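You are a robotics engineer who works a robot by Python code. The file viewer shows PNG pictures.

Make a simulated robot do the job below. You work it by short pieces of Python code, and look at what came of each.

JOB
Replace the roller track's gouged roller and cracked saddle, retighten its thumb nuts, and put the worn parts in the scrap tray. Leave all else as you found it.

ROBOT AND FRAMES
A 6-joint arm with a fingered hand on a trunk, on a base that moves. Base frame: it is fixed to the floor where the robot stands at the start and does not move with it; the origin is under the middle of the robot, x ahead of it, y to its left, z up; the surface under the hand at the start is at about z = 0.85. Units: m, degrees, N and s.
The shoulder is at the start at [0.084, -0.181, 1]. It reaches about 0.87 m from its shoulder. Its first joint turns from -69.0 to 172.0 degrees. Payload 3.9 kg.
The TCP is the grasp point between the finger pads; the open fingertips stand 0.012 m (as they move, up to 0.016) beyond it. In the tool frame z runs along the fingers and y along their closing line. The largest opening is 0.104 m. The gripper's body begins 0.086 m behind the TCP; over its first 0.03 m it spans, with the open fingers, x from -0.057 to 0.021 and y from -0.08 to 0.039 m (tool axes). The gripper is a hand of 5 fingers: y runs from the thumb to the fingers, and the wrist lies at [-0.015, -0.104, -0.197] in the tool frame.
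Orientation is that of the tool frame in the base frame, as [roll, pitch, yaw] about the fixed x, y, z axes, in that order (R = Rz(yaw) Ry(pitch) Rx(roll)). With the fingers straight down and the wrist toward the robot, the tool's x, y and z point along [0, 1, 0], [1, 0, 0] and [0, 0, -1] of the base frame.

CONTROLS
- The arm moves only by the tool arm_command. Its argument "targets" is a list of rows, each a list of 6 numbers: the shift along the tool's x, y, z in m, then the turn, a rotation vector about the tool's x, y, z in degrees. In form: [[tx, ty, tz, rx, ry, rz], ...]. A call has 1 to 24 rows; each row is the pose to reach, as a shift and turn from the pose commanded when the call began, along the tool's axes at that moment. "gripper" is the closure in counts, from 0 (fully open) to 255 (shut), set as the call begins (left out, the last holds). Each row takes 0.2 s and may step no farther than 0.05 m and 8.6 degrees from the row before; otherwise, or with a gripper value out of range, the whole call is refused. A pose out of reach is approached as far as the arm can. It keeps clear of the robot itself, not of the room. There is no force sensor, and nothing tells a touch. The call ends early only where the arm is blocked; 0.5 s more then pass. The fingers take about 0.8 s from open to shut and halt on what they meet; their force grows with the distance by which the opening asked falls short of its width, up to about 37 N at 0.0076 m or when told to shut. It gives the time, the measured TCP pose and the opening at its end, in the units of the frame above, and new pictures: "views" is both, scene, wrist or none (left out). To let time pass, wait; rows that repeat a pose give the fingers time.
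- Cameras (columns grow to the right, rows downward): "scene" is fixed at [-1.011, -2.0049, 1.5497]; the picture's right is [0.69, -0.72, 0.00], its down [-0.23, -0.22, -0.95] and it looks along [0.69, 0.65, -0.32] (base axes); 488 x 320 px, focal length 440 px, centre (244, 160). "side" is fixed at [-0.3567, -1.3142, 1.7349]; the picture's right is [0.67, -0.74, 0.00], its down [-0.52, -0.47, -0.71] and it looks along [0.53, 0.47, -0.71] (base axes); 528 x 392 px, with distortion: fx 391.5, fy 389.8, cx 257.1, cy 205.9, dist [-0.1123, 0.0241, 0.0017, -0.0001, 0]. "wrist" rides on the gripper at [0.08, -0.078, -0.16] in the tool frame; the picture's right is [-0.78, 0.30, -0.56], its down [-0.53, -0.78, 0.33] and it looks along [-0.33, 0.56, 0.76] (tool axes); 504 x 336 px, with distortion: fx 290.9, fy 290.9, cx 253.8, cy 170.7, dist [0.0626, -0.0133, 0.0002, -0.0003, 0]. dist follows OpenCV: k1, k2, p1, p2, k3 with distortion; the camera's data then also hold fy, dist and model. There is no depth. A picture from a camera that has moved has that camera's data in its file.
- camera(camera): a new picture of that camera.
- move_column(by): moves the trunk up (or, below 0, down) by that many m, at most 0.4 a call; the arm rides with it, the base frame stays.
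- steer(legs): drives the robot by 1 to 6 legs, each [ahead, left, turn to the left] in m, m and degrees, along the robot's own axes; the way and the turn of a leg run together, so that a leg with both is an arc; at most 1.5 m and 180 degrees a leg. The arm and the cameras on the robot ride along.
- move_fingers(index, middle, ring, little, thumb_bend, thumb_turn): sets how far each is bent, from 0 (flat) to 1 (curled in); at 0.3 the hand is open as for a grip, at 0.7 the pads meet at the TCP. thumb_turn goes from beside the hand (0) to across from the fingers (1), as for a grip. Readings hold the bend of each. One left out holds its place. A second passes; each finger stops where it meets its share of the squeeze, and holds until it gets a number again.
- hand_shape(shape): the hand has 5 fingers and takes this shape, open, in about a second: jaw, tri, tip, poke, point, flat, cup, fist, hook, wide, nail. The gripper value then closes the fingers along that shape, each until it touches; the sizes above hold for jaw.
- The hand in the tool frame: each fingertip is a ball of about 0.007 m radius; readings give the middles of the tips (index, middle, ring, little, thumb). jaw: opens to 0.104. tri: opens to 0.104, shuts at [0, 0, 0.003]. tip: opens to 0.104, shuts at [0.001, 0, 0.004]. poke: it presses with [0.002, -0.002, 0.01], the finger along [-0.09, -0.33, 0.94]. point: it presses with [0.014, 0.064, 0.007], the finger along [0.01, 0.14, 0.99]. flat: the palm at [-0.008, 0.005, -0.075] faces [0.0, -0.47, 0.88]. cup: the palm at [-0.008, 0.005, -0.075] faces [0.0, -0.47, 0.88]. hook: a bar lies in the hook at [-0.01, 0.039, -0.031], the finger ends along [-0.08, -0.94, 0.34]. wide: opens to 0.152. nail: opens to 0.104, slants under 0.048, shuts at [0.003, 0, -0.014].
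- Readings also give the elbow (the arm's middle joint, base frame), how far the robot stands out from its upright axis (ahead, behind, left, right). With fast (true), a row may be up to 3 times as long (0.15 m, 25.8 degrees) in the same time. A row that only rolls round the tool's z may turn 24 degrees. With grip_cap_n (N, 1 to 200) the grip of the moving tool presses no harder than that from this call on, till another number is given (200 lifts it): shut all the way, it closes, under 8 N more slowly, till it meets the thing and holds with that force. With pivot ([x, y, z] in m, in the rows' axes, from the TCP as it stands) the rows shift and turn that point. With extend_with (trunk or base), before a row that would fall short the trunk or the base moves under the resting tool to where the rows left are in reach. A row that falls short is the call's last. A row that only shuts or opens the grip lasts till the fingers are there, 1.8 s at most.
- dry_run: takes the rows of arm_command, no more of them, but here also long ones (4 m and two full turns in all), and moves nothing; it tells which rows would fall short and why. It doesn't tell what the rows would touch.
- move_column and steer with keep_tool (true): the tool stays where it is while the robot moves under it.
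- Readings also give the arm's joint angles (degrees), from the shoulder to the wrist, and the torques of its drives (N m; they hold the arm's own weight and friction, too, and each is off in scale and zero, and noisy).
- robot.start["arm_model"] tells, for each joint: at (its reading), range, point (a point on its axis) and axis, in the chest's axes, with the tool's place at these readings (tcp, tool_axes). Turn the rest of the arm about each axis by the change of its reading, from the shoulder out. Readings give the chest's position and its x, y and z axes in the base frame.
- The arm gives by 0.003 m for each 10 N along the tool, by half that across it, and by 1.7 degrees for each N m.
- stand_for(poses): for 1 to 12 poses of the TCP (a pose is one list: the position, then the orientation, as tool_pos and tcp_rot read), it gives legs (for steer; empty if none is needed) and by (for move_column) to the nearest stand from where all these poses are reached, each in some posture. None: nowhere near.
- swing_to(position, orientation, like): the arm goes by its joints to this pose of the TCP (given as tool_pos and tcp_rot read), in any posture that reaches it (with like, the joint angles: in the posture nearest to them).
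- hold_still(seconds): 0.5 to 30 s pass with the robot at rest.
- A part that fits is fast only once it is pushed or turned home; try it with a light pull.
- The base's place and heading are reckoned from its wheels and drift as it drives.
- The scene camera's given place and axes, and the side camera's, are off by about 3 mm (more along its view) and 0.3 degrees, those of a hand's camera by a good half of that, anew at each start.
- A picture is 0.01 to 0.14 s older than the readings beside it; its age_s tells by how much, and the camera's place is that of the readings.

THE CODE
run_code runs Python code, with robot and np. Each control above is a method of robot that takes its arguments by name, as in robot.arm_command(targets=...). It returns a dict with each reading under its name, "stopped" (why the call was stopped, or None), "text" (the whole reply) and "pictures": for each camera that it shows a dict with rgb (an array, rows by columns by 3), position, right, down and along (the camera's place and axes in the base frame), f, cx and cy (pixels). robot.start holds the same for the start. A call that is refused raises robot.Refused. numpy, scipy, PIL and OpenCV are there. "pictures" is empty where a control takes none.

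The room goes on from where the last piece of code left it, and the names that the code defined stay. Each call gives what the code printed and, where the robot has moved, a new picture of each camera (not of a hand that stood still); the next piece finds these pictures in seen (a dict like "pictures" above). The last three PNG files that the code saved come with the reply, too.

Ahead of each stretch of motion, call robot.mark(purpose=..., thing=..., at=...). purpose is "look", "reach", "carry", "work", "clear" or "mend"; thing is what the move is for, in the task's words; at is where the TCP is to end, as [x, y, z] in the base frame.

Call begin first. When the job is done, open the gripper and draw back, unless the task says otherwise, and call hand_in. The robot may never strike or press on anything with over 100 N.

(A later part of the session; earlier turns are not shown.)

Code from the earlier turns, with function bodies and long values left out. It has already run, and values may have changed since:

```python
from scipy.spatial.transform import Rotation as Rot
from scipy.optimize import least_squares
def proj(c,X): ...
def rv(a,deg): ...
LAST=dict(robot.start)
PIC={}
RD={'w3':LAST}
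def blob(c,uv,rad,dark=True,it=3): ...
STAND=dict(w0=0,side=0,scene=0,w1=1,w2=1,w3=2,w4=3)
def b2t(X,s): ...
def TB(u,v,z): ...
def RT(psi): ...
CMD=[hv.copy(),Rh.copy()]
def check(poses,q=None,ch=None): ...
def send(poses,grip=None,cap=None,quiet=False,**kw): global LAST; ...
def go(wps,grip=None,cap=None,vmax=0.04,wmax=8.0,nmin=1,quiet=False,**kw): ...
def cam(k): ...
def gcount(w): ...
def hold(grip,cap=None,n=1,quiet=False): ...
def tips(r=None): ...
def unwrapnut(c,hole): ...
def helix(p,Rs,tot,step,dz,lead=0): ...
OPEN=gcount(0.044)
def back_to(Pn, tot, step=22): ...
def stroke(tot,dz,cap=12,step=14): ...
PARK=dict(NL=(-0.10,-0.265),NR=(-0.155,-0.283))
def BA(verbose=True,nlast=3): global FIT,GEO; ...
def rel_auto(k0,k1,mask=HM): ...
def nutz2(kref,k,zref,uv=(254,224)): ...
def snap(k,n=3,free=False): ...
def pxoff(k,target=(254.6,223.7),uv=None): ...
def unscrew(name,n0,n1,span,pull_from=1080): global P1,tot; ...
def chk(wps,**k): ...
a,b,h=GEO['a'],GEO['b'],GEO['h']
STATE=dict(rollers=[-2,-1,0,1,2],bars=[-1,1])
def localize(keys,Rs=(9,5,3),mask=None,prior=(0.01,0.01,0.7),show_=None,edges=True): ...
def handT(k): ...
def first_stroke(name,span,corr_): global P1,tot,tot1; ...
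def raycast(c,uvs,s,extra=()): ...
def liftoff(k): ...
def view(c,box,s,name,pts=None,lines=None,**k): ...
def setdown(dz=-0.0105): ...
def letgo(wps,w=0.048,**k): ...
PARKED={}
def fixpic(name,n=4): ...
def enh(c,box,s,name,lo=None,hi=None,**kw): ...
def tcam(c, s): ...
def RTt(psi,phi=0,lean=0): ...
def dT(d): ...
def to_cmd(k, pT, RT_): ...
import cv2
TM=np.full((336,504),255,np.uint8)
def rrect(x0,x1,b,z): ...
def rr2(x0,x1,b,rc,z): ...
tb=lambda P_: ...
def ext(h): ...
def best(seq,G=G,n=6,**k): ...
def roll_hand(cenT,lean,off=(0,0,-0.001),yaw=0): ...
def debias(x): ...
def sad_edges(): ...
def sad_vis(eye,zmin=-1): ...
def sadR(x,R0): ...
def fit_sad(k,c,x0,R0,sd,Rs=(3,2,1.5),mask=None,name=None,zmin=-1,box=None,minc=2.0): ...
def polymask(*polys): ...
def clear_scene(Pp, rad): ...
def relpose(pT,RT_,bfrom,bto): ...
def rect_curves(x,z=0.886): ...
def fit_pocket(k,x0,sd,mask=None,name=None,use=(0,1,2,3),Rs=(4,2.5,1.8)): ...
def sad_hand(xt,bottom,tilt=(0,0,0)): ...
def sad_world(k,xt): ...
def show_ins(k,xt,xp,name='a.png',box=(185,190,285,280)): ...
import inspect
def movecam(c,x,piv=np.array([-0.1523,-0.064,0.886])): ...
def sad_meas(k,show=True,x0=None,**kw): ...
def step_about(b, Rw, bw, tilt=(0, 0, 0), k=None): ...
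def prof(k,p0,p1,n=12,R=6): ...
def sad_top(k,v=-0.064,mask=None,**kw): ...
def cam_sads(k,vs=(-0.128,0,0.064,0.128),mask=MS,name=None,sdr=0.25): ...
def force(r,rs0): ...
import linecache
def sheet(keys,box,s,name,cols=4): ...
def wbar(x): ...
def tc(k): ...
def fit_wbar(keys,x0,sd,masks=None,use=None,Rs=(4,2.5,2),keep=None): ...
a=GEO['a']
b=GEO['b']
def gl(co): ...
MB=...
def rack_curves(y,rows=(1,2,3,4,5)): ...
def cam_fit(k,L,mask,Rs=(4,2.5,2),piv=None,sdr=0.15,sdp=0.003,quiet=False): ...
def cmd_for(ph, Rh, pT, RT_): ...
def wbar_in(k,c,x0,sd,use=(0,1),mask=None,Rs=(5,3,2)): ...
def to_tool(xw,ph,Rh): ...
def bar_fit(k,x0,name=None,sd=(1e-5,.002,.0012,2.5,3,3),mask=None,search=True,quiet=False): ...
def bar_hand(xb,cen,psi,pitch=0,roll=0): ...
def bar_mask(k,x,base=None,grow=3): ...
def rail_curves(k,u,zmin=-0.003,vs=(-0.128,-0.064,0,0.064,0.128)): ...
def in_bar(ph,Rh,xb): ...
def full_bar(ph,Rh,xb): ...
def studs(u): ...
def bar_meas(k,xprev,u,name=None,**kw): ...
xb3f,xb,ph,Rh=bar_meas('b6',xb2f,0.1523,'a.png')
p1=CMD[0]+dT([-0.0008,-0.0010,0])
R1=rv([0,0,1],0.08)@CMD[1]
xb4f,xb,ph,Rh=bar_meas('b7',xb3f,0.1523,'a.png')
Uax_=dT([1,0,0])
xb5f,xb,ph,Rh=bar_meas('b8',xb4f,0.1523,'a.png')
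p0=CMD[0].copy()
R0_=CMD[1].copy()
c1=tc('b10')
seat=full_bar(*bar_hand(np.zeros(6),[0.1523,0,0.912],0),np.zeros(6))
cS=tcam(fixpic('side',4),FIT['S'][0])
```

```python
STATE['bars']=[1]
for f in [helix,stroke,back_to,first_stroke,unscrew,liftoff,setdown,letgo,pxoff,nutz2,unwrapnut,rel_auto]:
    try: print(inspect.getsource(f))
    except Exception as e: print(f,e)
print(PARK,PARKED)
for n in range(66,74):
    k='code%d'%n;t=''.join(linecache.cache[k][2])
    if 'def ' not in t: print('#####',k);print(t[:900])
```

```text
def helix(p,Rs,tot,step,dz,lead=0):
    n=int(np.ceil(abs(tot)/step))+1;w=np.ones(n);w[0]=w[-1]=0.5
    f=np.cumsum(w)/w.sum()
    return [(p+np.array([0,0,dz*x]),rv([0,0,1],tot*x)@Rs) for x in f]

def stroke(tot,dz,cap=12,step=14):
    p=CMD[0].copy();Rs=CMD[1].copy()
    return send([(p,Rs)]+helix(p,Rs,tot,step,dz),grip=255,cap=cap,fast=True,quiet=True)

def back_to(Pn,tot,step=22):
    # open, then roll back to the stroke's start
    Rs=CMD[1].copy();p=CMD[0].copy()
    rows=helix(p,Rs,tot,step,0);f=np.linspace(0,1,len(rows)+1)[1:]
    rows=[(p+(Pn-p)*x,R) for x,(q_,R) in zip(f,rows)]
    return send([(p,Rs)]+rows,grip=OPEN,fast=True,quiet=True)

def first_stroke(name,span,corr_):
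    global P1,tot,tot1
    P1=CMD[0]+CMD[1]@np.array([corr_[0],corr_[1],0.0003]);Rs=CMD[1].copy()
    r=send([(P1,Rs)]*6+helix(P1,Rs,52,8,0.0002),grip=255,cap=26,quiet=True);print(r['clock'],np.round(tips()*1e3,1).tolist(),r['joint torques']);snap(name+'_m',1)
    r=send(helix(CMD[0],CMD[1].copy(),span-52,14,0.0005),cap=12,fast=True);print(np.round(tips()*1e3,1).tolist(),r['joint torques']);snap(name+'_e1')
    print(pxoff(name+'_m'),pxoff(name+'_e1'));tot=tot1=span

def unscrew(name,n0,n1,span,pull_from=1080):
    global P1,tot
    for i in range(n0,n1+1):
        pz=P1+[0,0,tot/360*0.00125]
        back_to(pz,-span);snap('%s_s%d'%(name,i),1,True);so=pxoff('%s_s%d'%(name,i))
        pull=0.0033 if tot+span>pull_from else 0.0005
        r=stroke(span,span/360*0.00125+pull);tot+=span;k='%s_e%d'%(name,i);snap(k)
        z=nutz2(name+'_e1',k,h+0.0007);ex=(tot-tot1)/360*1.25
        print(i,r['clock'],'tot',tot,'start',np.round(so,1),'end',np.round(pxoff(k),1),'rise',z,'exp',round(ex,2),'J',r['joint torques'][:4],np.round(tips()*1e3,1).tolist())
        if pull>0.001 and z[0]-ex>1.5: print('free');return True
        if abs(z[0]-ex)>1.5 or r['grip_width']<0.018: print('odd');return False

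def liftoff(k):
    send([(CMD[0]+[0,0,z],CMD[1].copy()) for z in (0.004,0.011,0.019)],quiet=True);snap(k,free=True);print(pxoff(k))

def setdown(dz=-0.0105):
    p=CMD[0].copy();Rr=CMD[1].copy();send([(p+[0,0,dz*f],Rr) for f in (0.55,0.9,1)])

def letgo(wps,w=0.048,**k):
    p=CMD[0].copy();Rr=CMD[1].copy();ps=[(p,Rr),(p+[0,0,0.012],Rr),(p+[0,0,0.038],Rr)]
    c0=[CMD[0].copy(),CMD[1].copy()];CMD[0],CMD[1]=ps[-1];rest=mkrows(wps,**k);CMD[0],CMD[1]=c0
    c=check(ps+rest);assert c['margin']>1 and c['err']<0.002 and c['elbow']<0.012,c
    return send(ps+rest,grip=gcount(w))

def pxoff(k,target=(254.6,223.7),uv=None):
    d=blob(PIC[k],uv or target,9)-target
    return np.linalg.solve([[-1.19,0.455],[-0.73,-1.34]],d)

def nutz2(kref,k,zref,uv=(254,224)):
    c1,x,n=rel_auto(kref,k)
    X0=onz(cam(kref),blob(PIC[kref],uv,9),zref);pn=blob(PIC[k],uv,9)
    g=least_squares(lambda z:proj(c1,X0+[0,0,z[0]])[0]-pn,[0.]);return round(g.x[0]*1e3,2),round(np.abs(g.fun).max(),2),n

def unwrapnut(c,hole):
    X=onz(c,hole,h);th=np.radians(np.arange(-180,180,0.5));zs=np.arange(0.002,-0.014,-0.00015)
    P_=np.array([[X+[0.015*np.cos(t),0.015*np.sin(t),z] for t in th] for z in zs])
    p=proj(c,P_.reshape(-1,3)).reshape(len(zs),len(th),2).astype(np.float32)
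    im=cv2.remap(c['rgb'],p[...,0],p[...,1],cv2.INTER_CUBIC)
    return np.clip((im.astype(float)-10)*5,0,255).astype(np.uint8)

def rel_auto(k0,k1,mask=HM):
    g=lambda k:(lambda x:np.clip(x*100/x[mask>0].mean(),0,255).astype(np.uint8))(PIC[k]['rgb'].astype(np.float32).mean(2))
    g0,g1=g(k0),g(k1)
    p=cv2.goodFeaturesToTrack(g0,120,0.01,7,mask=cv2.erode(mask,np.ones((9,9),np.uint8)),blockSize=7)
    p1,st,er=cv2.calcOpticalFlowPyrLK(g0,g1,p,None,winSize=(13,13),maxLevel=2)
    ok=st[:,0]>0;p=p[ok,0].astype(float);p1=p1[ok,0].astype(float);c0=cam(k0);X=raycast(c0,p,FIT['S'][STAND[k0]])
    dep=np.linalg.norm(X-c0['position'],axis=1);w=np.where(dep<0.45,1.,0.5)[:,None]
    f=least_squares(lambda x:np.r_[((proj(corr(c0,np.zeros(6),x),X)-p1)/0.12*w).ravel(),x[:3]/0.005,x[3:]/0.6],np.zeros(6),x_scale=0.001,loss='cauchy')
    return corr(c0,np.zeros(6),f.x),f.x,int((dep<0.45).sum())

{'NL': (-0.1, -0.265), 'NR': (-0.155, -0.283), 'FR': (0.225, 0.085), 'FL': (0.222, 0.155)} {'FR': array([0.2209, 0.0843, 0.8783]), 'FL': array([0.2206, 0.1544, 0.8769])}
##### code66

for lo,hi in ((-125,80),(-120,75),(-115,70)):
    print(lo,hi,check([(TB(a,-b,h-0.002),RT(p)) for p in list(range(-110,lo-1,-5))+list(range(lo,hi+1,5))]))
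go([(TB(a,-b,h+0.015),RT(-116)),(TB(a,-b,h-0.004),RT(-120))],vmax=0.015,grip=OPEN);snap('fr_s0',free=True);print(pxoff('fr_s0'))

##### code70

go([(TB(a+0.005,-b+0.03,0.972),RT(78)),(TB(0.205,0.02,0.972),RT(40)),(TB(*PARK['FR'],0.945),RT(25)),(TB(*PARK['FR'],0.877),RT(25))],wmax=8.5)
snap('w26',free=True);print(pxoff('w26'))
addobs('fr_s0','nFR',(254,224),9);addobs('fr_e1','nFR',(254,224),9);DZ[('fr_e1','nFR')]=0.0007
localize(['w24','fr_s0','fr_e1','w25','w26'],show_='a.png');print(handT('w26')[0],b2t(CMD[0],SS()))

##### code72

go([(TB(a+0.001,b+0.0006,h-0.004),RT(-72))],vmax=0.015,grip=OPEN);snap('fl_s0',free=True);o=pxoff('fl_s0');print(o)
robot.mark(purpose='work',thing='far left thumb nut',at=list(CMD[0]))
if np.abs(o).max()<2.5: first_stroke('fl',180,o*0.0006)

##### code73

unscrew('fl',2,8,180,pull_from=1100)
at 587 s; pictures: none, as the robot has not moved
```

```python
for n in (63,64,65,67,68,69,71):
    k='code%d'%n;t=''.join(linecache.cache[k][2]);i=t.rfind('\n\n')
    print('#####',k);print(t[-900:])
print(OPEN)
for k in ['fl_s0','fl_m','fl_e1','fl_s2','fl_e2','fl_e5','fl_e6','fl_e7','w29','w30','w31','fr_s0','fr_e1','fr_e5','fr_e6','w25','w26']:
    print(k,RD[k]['clock'],RD[k]['grip_width'],np.round(handT(k)[0],4),np.round(pxoff(k),1),RD[k]['joint torques'])
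sheet(['fl_s0','fl_e1','fl_e6','fl_e7','w29','w30','w31','w25'],(200,175,300,285),4,'a.png')
```

```text
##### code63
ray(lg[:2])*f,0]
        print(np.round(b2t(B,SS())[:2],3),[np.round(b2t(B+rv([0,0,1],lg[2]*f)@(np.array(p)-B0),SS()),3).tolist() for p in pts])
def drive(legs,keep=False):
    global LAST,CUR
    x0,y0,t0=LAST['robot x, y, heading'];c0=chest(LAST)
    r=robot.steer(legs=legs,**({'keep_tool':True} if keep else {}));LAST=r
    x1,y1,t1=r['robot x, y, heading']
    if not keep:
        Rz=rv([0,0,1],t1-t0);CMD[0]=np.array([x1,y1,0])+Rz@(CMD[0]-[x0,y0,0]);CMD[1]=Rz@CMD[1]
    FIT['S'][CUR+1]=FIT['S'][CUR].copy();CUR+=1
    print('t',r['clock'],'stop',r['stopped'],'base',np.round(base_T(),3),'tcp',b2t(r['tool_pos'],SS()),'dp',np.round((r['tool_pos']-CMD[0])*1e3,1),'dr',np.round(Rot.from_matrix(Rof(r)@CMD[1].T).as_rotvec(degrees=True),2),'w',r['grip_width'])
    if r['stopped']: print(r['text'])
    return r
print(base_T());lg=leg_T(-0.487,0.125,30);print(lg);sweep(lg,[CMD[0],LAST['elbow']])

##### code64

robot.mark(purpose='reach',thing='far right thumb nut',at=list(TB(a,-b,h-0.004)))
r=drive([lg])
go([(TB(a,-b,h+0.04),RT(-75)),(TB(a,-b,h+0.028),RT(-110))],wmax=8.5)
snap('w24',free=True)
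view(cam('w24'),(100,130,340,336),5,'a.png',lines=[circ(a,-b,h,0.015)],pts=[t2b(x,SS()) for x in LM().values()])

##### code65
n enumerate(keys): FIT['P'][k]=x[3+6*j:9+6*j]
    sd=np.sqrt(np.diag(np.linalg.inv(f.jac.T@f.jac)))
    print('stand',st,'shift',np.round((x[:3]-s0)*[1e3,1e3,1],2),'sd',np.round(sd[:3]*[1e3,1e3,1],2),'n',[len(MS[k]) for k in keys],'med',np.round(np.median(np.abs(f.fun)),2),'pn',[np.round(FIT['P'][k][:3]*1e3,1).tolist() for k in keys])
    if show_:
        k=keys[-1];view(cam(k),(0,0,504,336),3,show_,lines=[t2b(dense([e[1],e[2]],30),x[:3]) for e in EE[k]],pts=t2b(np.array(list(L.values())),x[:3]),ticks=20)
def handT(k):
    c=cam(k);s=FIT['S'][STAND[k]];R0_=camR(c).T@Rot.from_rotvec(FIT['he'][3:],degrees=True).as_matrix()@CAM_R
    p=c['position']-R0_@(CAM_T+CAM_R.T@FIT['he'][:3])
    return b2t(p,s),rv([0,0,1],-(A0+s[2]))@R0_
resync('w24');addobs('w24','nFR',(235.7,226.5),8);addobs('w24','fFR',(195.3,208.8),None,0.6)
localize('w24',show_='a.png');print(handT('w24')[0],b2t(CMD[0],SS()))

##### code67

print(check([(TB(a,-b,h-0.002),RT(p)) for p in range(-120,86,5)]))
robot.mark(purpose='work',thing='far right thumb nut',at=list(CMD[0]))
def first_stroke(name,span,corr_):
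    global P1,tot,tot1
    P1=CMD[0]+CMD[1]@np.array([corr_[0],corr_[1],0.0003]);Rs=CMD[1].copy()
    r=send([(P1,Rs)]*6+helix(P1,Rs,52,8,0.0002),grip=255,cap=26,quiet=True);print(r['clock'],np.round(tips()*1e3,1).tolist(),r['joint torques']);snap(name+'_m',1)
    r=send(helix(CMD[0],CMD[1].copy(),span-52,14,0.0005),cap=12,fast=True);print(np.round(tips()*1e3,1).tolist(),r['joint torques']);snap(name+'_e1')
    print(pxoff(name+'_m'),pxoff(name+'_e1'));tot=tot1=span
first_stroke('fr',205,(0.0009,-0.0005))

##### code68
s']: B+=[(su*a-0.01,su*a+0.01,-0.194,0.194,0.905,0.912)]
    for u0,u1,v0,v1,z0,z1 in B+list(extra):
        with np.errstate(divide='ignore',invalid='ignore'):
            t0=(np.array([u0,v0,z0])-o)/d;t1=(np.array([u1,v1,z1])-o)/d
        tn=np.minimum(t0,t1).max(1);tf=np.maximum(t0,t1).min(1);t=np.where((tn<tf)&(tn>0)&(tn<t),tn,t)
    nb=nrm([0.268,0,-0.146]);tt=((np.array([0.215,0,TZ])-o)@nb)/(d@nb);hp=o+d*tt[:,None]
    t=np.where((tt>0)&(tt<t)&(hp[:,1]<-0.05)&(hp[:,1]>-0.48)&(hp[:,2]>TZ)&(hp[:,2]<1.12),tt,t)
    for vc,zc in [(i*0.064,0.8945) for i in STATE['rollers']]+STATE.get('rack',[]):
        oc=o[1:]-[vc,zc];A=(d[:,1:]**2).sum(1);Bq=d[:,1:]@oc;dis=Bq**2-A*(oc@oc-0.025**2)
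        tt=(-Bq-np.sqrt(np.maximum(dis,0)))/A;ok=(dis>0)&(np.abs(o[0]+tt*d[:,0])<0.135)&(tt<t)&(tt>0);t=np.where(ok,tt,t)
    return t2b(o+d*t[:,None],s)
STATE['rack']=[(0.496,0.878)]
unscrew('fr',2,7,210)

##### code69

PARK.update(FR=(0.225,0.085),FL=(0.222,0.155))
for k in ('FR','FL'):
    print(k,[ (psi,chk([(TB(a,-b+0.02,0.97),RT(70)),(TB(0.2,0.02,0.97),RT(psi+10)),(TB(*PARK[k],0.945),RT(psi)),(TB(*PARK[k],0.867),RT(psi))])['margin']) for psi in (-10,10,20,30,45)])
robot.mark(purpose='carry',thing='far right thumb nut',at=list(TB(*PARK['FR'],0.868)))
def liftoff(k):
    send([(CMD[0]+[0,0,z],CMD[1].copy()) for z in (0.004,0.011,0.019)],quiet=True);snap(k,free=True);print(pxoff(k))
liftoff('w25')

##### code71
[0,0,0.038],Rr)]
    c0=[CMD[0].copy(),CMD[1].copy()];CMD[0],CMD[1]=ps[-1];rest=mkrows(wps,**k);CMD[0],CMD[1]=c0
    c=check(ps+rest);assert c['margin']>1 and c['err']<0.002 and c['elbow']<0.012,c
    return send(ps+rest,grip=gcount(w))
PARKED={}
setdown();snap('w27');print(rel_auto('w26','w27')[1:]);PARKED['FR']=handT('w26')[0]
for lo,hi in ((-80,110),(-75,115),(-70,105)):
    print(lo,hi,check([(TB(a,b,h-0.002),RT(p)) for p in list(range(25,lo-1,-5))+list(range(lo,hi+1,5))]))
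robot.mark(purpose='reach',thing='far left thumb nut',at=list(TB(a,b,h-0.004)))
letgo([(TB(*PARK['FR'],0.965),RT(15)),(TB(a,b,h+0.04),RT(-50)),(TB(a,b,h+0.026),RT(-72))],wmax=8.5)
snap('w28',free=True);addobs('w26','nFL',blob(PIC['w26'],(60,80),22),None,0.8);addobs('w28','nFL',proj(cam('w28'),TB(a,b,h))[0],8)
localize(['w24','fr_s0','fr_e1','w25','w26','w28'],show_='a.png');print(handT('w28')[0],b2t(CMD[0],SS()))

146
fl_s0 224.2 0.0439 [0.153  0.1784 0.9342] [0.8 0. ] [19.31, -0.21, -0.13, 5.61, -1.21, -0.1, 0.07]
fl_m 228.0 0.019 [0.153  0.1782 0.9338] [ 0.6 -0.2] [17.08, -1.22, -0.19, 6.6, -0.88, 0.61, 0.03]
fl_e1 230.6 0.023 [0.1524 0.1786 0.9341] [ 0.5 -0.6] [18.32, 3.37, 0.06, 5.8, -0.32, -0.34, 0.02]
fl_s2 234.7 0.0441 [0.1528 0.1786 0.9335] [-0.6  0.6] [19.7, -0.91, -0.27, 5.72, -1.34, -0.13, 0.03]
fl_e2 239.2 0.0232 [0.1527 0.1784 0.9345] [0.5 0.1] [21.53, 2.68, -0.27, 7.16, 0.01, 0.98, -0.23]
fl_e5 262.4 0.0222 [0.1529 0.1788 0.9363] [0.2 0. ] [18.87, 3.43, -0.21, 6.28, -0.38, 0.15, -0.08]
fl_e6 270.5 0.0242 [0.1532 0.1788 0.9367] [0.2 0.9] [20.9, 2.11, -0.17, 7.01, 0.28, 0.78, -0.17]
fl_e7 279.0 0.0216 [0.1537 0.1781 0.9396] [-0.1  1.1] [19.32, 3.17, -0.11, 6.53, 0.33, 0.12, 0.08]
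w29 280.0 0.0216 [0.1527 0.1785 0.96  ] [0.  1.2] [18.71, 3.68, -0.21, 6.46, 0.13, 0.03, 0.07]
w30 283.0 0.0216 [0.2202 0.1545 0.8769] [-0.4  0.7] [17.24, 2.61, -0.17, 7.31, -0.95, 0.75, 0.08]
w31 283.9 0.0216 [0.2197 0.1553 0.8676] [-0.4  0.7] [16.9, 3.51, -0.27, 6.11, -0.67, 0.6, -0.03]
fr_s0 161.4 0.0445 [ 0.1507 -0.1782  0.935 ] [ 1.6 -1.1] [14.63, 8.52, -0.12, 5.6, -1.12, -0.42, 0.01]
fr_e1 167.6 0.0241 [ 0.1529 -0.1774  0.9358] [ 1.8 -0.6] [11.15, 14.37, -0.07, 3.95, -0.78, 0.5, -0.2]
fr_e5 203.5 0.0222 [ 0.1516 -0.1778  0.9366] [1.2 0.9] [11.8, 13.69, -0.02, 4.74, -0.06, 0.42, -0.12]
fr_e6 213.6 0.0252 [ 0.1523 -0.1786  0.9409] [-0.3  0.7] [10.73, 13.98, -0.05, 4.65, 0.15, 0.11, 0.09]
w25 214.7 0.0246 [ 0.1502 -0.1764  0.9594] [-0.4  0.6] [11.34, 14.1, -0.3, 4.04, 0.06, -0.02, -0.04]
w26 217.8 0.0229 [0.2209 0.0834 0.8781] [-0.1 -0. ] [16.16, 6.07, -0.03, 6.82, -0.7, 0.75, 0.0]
at 587 s; pictures: a.png
```

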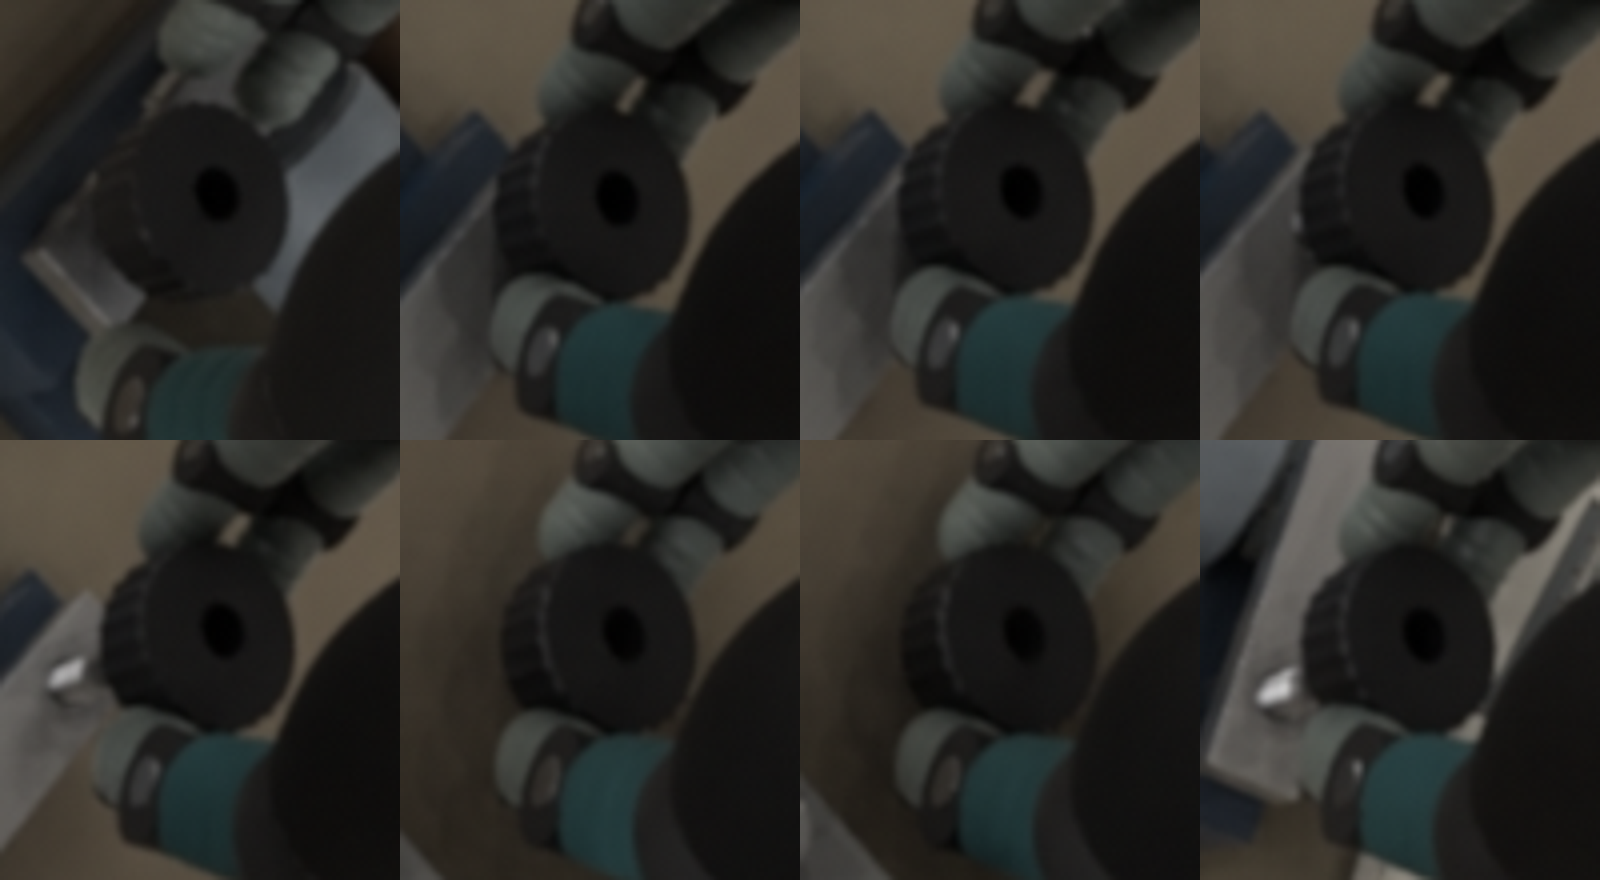

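```python
localize(['b10'],mask=TM,Rs=(4,3,2.5))
NZ=0.8735
def hole_T(k,X,rad=8):
    uv=blob(PIC[k],proj(tc(k),X)[0],rad);return least_squares(lambda x:proj(tc(k),[x[0],x[1],X[2]])[0]-uv,X[:2]).x,uv
for n_ in ('FR','FL'): print(n_,hole_T('b10',np.r_[PARKED[n_][:2],NZ]))
nf=hole_T('b10',np.r_[PARKED['FR'][:2],NZ])[0]
robot.mark(purpose='reach',thing='far right thumb nut',at=TB(nf[0],nf[1],NZ-0.004).tolist())
go([(TB(0.20,0.065,0.955),RT(18)),(TB(nf[0],nf[1],0.93),RT(25)),(TB(nf[0],nf[1],0.893),RT(25))],grip=OPEN,cap=12,vmax=0.03)
snap('n0',n=2,free=True);print(handT('n0')[0],hole_T('n0',np.r_[nf,NZ]))
view(cam('n0'),(150,130,330,310),5,'a.png',ticks=10)
```

```text
stand 11 shift [-2.01  0.08  0.01] sd [0.75 0.84 0.15] n [45] med 0.2 pn [[0.0, -0.0, -0.4]]
FR (array([0.2208, 0.0832]), array([152.7108, 135.8321]))
FL (array([0.2201, 0.1535]), array([69.3434, 85.9956]))
t 588.5 stop None dp mm [1.1 1.  0.8] dr [0.3 0.  0. ] w 0.044 at [0.2215 0.0845 0.8938]
[0.2214 0.0835 0.8932] (array([0.2218, 0.0825]), array([237.2331, 230.5421]))
at 589 s; pictures: scene, wrist, side, a.png
```

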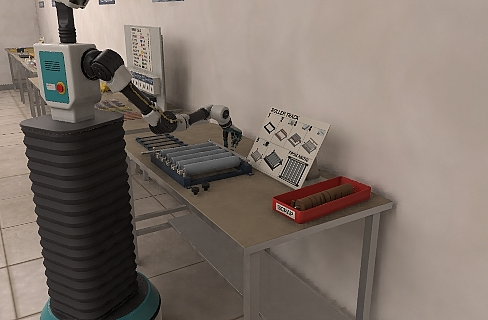

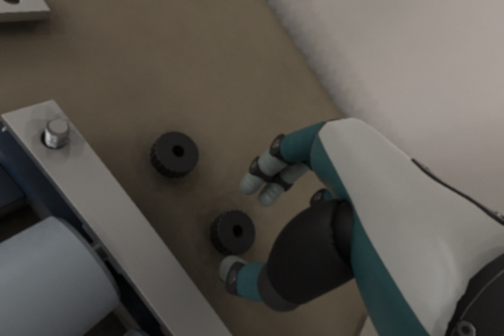

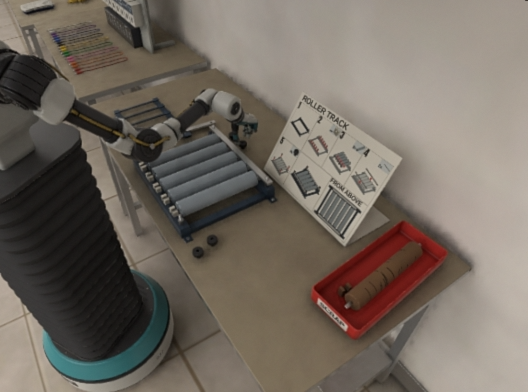

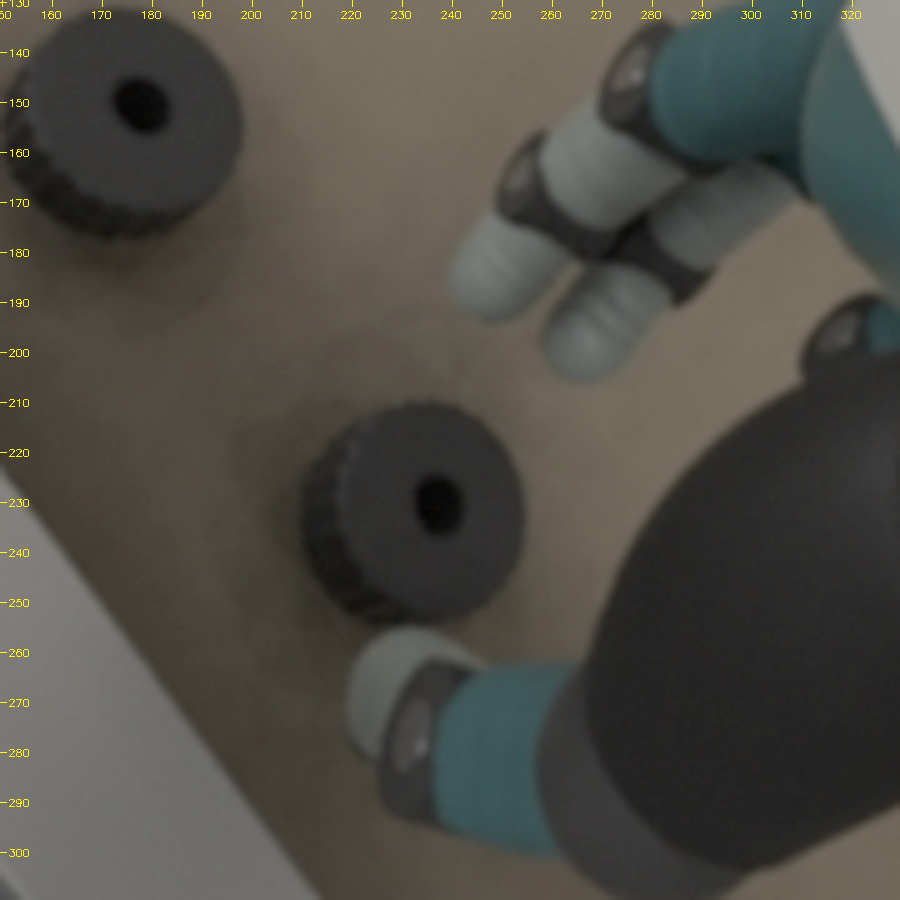

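```python
nf=hole_T('n0',np.r_[nf,NZ])[0]
p,R=to_cmd('n0',[nf[0],nf[1],NZ-0.004],RTt(25))
send([(p+[0,0,d],R) for d in (0.016,0.007,0.002,0)]);snap('n1',n=1,free=True);o_=pxoff('n1');print(o_,handT('n1')[0])
assert np.abs(o_).max()<2.5
hold(255,12,n=1);assert 0.018<LAST['grip_width']<0.029
snap('n2',n=1);print(pxoff('n2'),tips()*1e3)
robot.mark(purpose='carry',thing='far right thumb nut',at=TB(a,-b,h).tolist())
p0=CMD[0].copy();R0_=CMD[1].copy()
wps=[(p0+[0,0,0.07],R0_),(TB(0.205,0.02,0.965),RT(40)),(TB(a+0.005,-b+0.03,0.968),RT(78)),(TB(a,-b,0.962),RT(85)),(TB(a,-b,0.953),RT(85))]
print(chk(wps));go(wps,wmax=8.5)
snap('n3',n=4,free=True);print(pxoff('n3'),handT('n3')[0],tips()*1e3)
def nut_curves(top,R=np.eye(3)):
    t=np.linspace(0,2*np.pi,37);return [np.array(top)+np.c_[r*np.cos(t),r*np.sin(t),z+0*t]@R.T for r,z in ((0.015,0),(0.004,0),(0.015,-0.012),(0.007,-0.026))]
def stud_curves(u,v):
    t=np.linspace(0,2*np.pi,25);return [np.c_[u+r*np.cos(t),v+r*np.sin(t),z+0*t] for r,z in ((0.003,0.9255),(0.004,0.912))]
seatF=full_bar(*bar_hand(np.zeros(6),[0.1523,0,0.912],0),np.zeros(6))
view(tc('n3'),(170,150,330,310),6,'a.png',lines=seatF+stud_curves(a,-b),ticks=10);view(tc('n3'),(0,0,504,336),3,'b.png',lines=seatF+stud_curves(a,b),ticks=20)
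```

```text
t 589.8 stop None dp mm [-0.3 -0.5  1.2] dr [0.2 0.1 0.1] w 0.044 at [0.221  0.0816 0.8705]
[0.886  1.2444] [0.2213 0.0816 0.8704]
t 591.2 stop None dp mm [-1.1  0.3 -0. ] dr [0.2 0.1 0.1] w 0.0257 at [0.22   0.0822 0.8693]
[ 0.6479 -1.5492] [[  9.   17.7   4.3]
 [ -9.5  18.1   3.6]
 [  0.7 -21.3   2.8]]
{'margin': 18.9, 'elbow': -0.168, 'err': 0.0, 'q': [36.0, 52.0, 41.0, 77.0, -92.0, -91.0]}
t 594.6 stop None dp mm [-1.3 -1.1 -1.6] dr [0.4 0.2 0.1] w 0.0231 at [ 0.1513 -0.1794  0.9514]
[ 0.4645 -1.1348] [ 0.1516 -0.1792  0.9518] [[  9.1  17.1   4.4]
 [ -7.6  17.1   3.9]
 [  0.7 -21.3   2.8]]
at 595 s; pictures: scene, wrist, side, a.png, b.png
```

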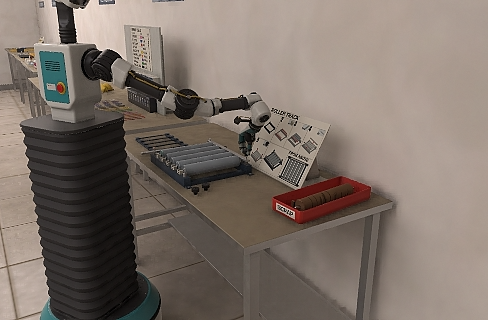

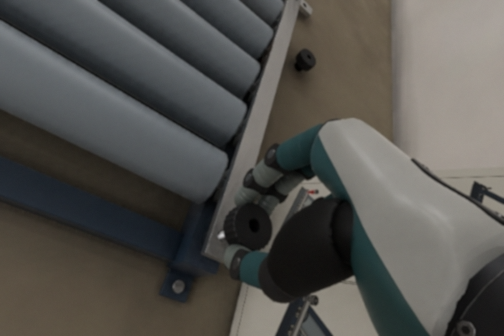

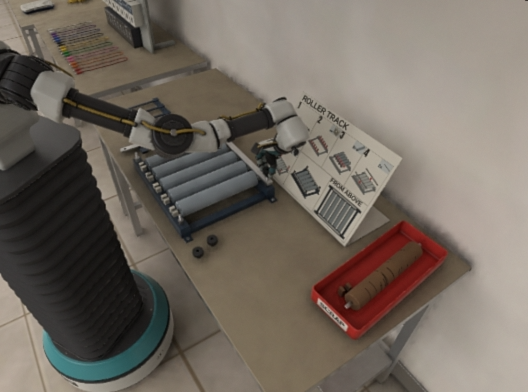

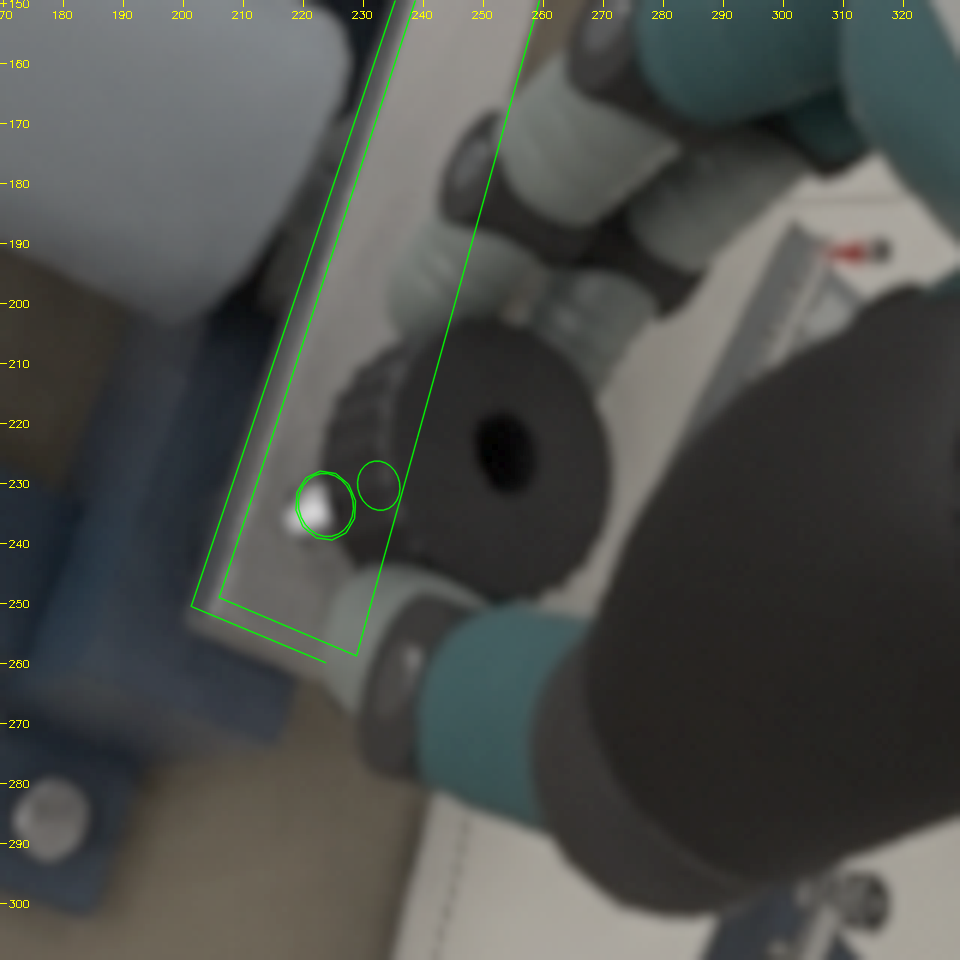

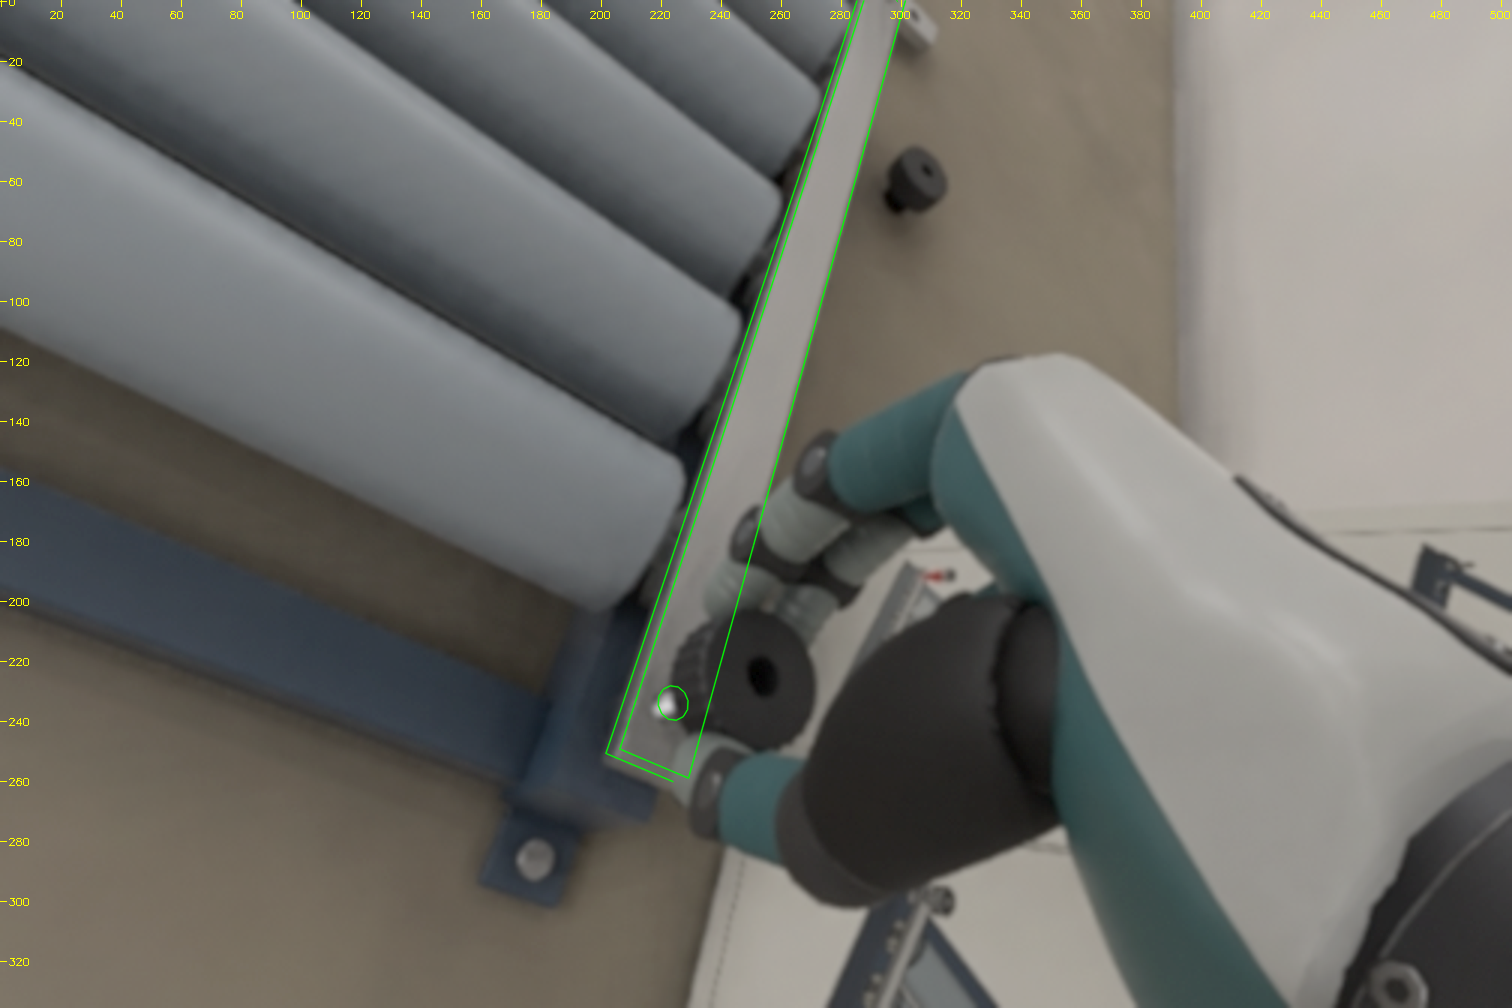

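```python
def rel_pose(k0,k1,mask=None):
    # the hand's pose in picture k1, in the track frame as picture k0 has it (features of k0 tracked into k1)
    mask=MB if mask is None else mask
    g=lambda k:(lambda x:np.clip(x*100/x[mask>0].mean(),0,255).astype(np.uint8))(PIC[k]['rgb'].astype(np.float32).mean(2))
    g0,g1=g(k0),g(k1);m=cv2.erode(mask,np.ones((15,15),np.uint8))
    p=cv2.goodFeaturesToTrack(g0,150,0.008,6,mask=m,blockSize=7)[:,0].astype(float)
    c0=cam(k0);X=b2t(raycast(c0,p,FIT['S'][STAND[k0]]),FIT['S'][STAND[k0]]);c1=tc(k1);dep=np.linalg.norm(X-c1['position'],axis=1)
    gs=proj(c1,X);ok=(dep<0.42)&(gs[:,0]>6)&(gs[:,0]<498)&(gs[:,1]>6)&(gs[:,1]<330);p,X,gs=p[ok],X[ok],gs[ok]
    ok=m[gs[:,1].astype(int),gs[:,0].astype(int)]>0;p,X,gs=p[ok],X[ok],gs[ok]
    p1,st,er=cv2.calcOpticalFlowPyrLK(g0,g1,p.astype(np.float32)[:,None],gs.astype(np.float32)[:,None].copy(),winSize=(13,13),maxLevel=1,flags=cv2.OPTFLOW_USE_INITIAL_FLOW)
    ok=st[:,0]>0;X=X[ok];p1=p1[ok,0].astype(float);ph,Rh=handT(k1)
    f=least_squares(lambda x:np.r_[((proj(movecam(c1,x,ph),X)-p1)/0.2).ravel(),x[:3]/[0.004,0.004,0.001],x[3:]/0.15],np.zeros(6),x_scale=[.001]*3+[.1]*3,loss='cauchy')
    r=np.linalg.norm(proj(movecam(c1,f.x,ph),X)-p1,axis=1);print('rel',k0,k1,np.round(f.x*[1e3,1e3,1e3,1,1,1],2),'n',len(X),'inl',int((r<0.4).sum()))
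    return ph+f.x[:3],Rot.from_rotvec(f.x[3:],degrees=True).as_matrix()@Rh
def nut_top(k,ph,Rh):
    o_=pxoff(k);return ph+Rh@np.array([o_[0]*1e-3,o_[1]*1e-3,-0.004])
MN=polymask([(228,190),(245,168),(266,145),(300,125),(330,112),(504,112),(504,336),(378,336),(356,278),(300,300),(283,306),(258,292),(221,270),(221,225)])
for kr in ('fr_e6','fr_e5','fr_e4','w25'):
    ph0,Rh0=handT(kr);ph,Rh=rel_pose(kr,'n3',MN);print(np.round((nut_top('n3',ph,Rh)-nut_top(kr,ph0,Rh0))*1e3,2),np.round(Rh0[2],3),np.round(Rh[2],3))
print(np.round((nut_top('n3',*handT('n3'))-[a,-b,h])*1e3,2))
sheet(['fr_e6','w25','n3'],(165,190,285,310),5,'a.png',3)
```

```text
rel fr_e6 n3 [ 0.45  2.02 -0.81  0.13  0.04  0.08] n 47 inl 13
[-1.13 -0.31 10.17] [-0.002 -0.003 -1.   ] [ 0.004  0.006 -1.   ]
rel fr_e5 n3 [-1.14  2.7  -0.97  0.07  0.01  0.3 ] n 44 inl 12
[-0.51 -0.84 14.31] [-0.008  0.005 -1.   ] [ 0.004  0.005 -1.   ]
rel fr_e4 n3 [ 0.05  1.92 -0.21  0.02 -0.05  0.07] n 44 inl 7
[-0.23 -0.46 14.87] [-0.004  0.008 -1.   ] [ 0.002  0.005 -1.   ]
rel w25 n3 [ 0.55  2.62 -0.91 -0.16  0.15  0.1 ] n 51 inl 16
[ 0.97 -1.73 -8.43] [-0.001 -0.001 -1.   ] [ 0.006  0.001 -1.   ]
[-1.22 -2.34 18.34]
at 595 s; pictures: a.png
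```

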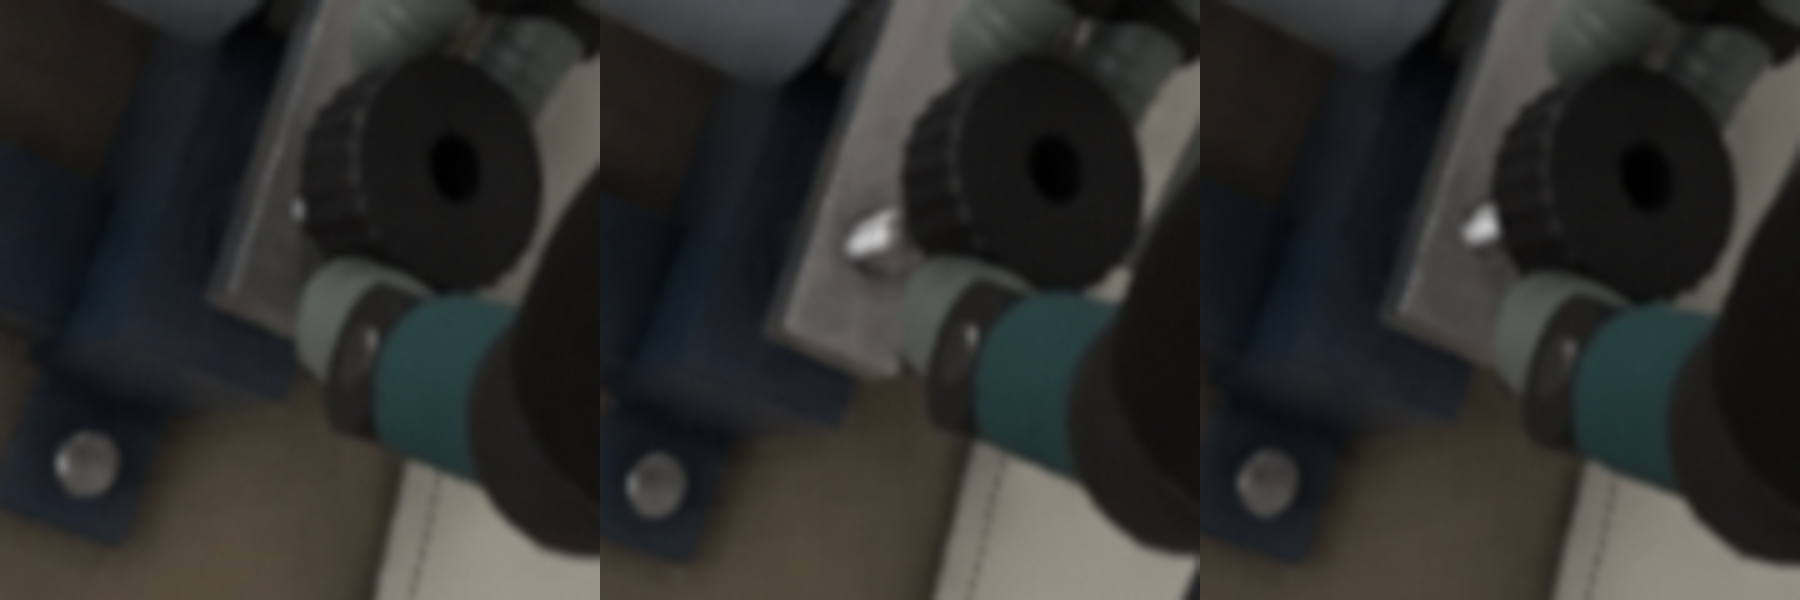

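```python
p1=CMD[0]+dT([0.0006,0.0005,0]);R1=CMD[1].copy()
send([(p1+[0,0,-d],R1) for d in (0.001,0.004,0.007,0.009)]);snap('n4',n=2);ph,Rh=rel_pose('fr_e5','n4',MN);d_=(nut_top('n4',ph,Rh)-nut_top('fr_e5',*handT('fr_e5')))*1e3
print(np.round(d_,2),pxoff('n4'),force(LAST,[RD['n3']])[0])
if d_[2]<7.5:
    send([(p1+[0,0,-d],R1) for d in (0.012,0.015,0.017)]);snap('n5',n=2);ph,Rh=rel_pose('fr_e5','n5',MN);d_=(nut_top('n5',ph,Rh)-nut_top('fr_e5',*handT('fr_e5')))*1e3
    print(np.round(d_,2),pxoff('n5'),force(LAST,[RD['n3']])[0]);sheet(['fr_e5','n4','n5'],(165,190,285,310),5,'a.png',3)
else: sheet(['fr_e5','n3','n4'],(165,190,285,310),5,'a.png',3)
```

```text
t 596.0 stop None dp mm [-0.2  0.5 -1.2] dr [0.4 0.2 0.1] w 0.0232 at [ 0.1525 -0.177   0.9428]
rel fr_e5 n4 [-1.9   2.26 -0.39  0.01  0.04  0.26] n 41 inl 16
[-0.22  0.5   5.45] [ 0.6053 -0.8801] [ 0.5 -0.9 -1.3]
t 597.0 stop None dp mm [-0.7  0.1  1.5] dr [ 0.4 -0.1  0.2] w 0.0238 at [ 0.1522 -0.1775  0.9375]
rel fr_e5 n5 [-1.3   2.48 -0.58  0.01 -0.    0.25] n 40 inl 16
[ 0.1  -0.27 -0.04] [ 0.3466 -1.0985] [ 0.6 -2.   3.5]
at 597 s; pictures: scene, wrist, side, a.png
```

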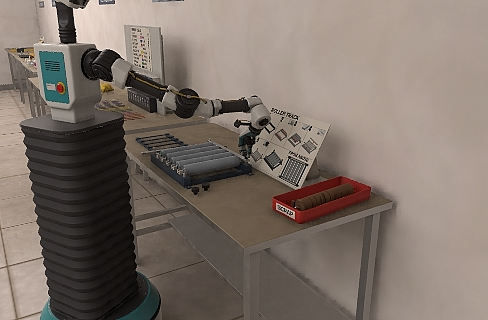

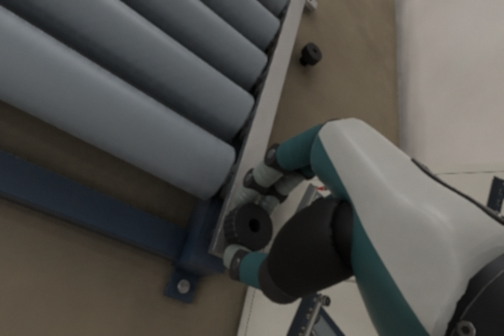

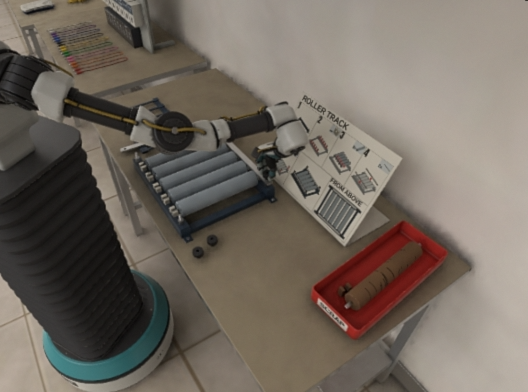

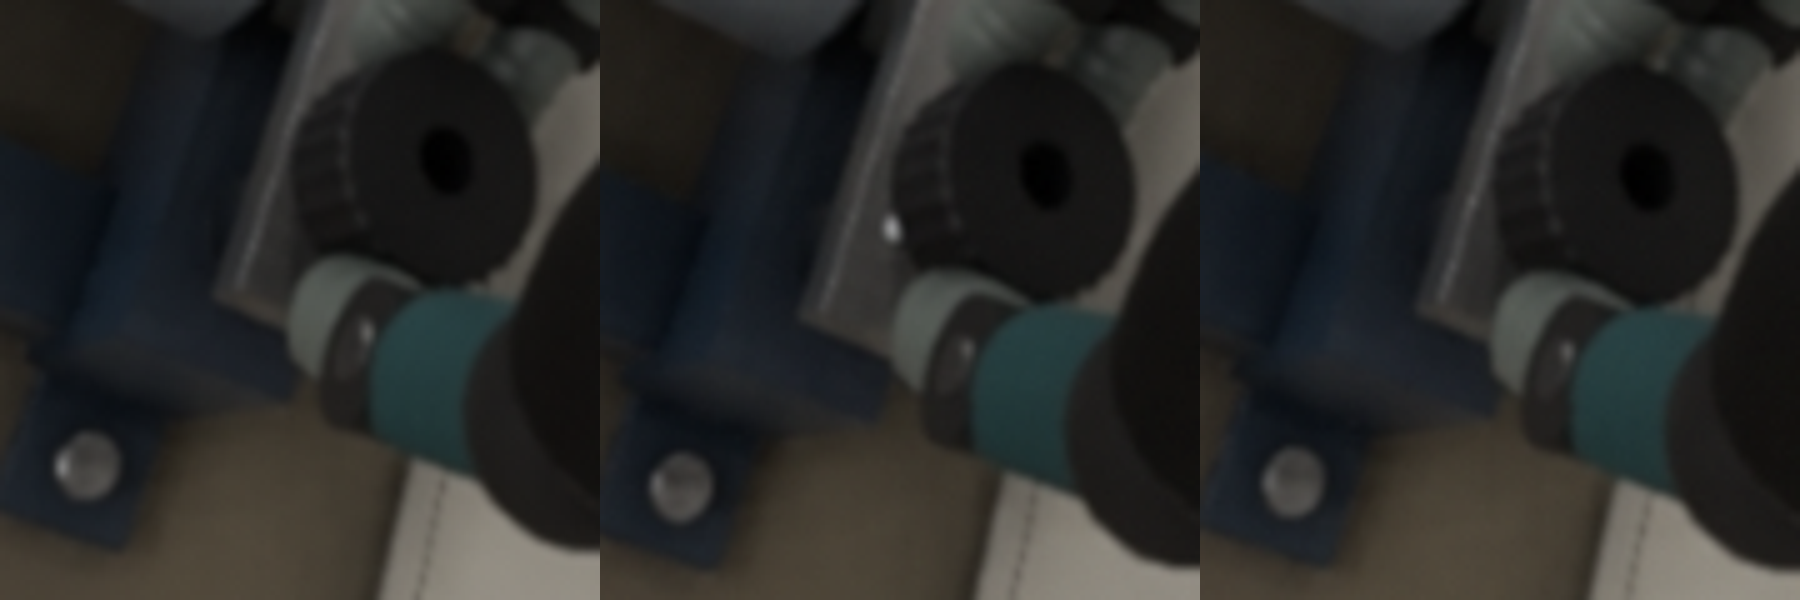

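```python
def helix_about(p,Rs,cen,tot,step,dz):
    out=[]
    for q_,R_ in helix(p,Rs,tot,step,dz):
        Rz=R_@Rs.T;d=np.r_[(p-cen)[:2],0];out.append((q_-d+Rz@d,R_))
    return out
def nut_h(kref,k,zref=None,mask=None):
    # height of the nut's top in picture k over that in picture kref (both on the stud)
    ph0,Rh0=handT(k);ph,Rh=rel_pose(kref,k,MN if mask is None else mask);c=tc(k);c=movecam(c,np.r_[ph-ph0,Rot.from_matrix(Rh@Rh0.T).as_rotvec(degrees=True)],ph0)
    zref=h if zref is None else zref;c0=tc(kref);uv0=blob(PIC[kref],(254,224),9);X0=np.r_[least_squares(lambda x:proj(c0,[x[0],x[1],zref])[0]-uv0,ph[:2]).x,zref]
    pn=blob(PIC[k],(254,224),9);g=least_squares(lambda z:proj(c,X0+[0,0,z[0]])[0]-pn,[0.]);return round(g.x[0]*1e3,2),round(float(np.abs(g.fun).max()),2)
robot.mark(purpose='work',thing='far right thumb nut',at=TB(a,-b,h-0.004).tolist())
o_=pxoff('n5');PC=CMD[0]+CMD[1]@np.r_[o_*1e-3,0]
ps=helix_about(CMD[0].copy(),CMD[1].copy(),PC,-205,14,-0.0012);print(check(ps))
send(ps,fast=True);snap('fr_t1',n=3);print(pxoff('fr_t1'),tips()*1e3,LAST['joint torques'],nut_h('fr_s0','fr_t1'))
sheet(['fr_s0','fr_s5','fr_t1'],(165,170,305,310),4,'a.png',3)
print([nut_h('fr_s0','fr_s%d'%i) for i in range(2,7)])
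```

```text
{'margin': 9.4, 'elbow': -0.223, 'err': 0.0, 'q': [44.0, 29.0, 35.0, -10.0, -105.0, 124.0]}
t 600.6 stop None dp mm [-0.1 -0.1  0.9] dr [-0.1  0.1  0.2] w 0.0231 at [ 0.1516 -0.1794  0.9357]
rel fr_s0 fr_t1 [-0.86  1.06  1.05  0.06 -0.03  0.43] n 90 inl 64
[ 0.4558 -0.0803] [[  9.8  18.3   4.2]
 [ -9.8  17.2   3.3]
 [  1.2 -20.5   3.4]] [13.78, 4.46, 0.02, 3.92, -0.15, -0.66, -0.13] (np.float64(3.1), 0.04)
rel fr_s0 fr_s2 [ 0.09 -0.73  0.26 -0.17 -0.04 -0.07] n 82 inl 37
rel fr_s0 fr_s3 [ 0.42 -0.71  0.37 -0.26 -0.02  0.1 ] n 81 inl 36
rel fr_s0 fr_s4 [-0.36 -0.35  0.07 -0.13  0.15  0.28] n 83 inl 37
rel fr_s0 fr_s5 [-0.03  0.   -0.78 -0.16  0.06 -0.02] n 82 inl 36
rel fr_s0 fr_s6 [ 0.13 -0.13  0.94 -0.08  0.07  0.18] n 84 inl 36
[(np.float64(0.27), 0.49), (np.float64(1.1), 0.43), (np.float64(1.76), 0.51), (np.float64(2.45), 0.57), (np.float64(3.42), 0.57)]
at 601 s; pictures: scene, wrist, side, a.png
```

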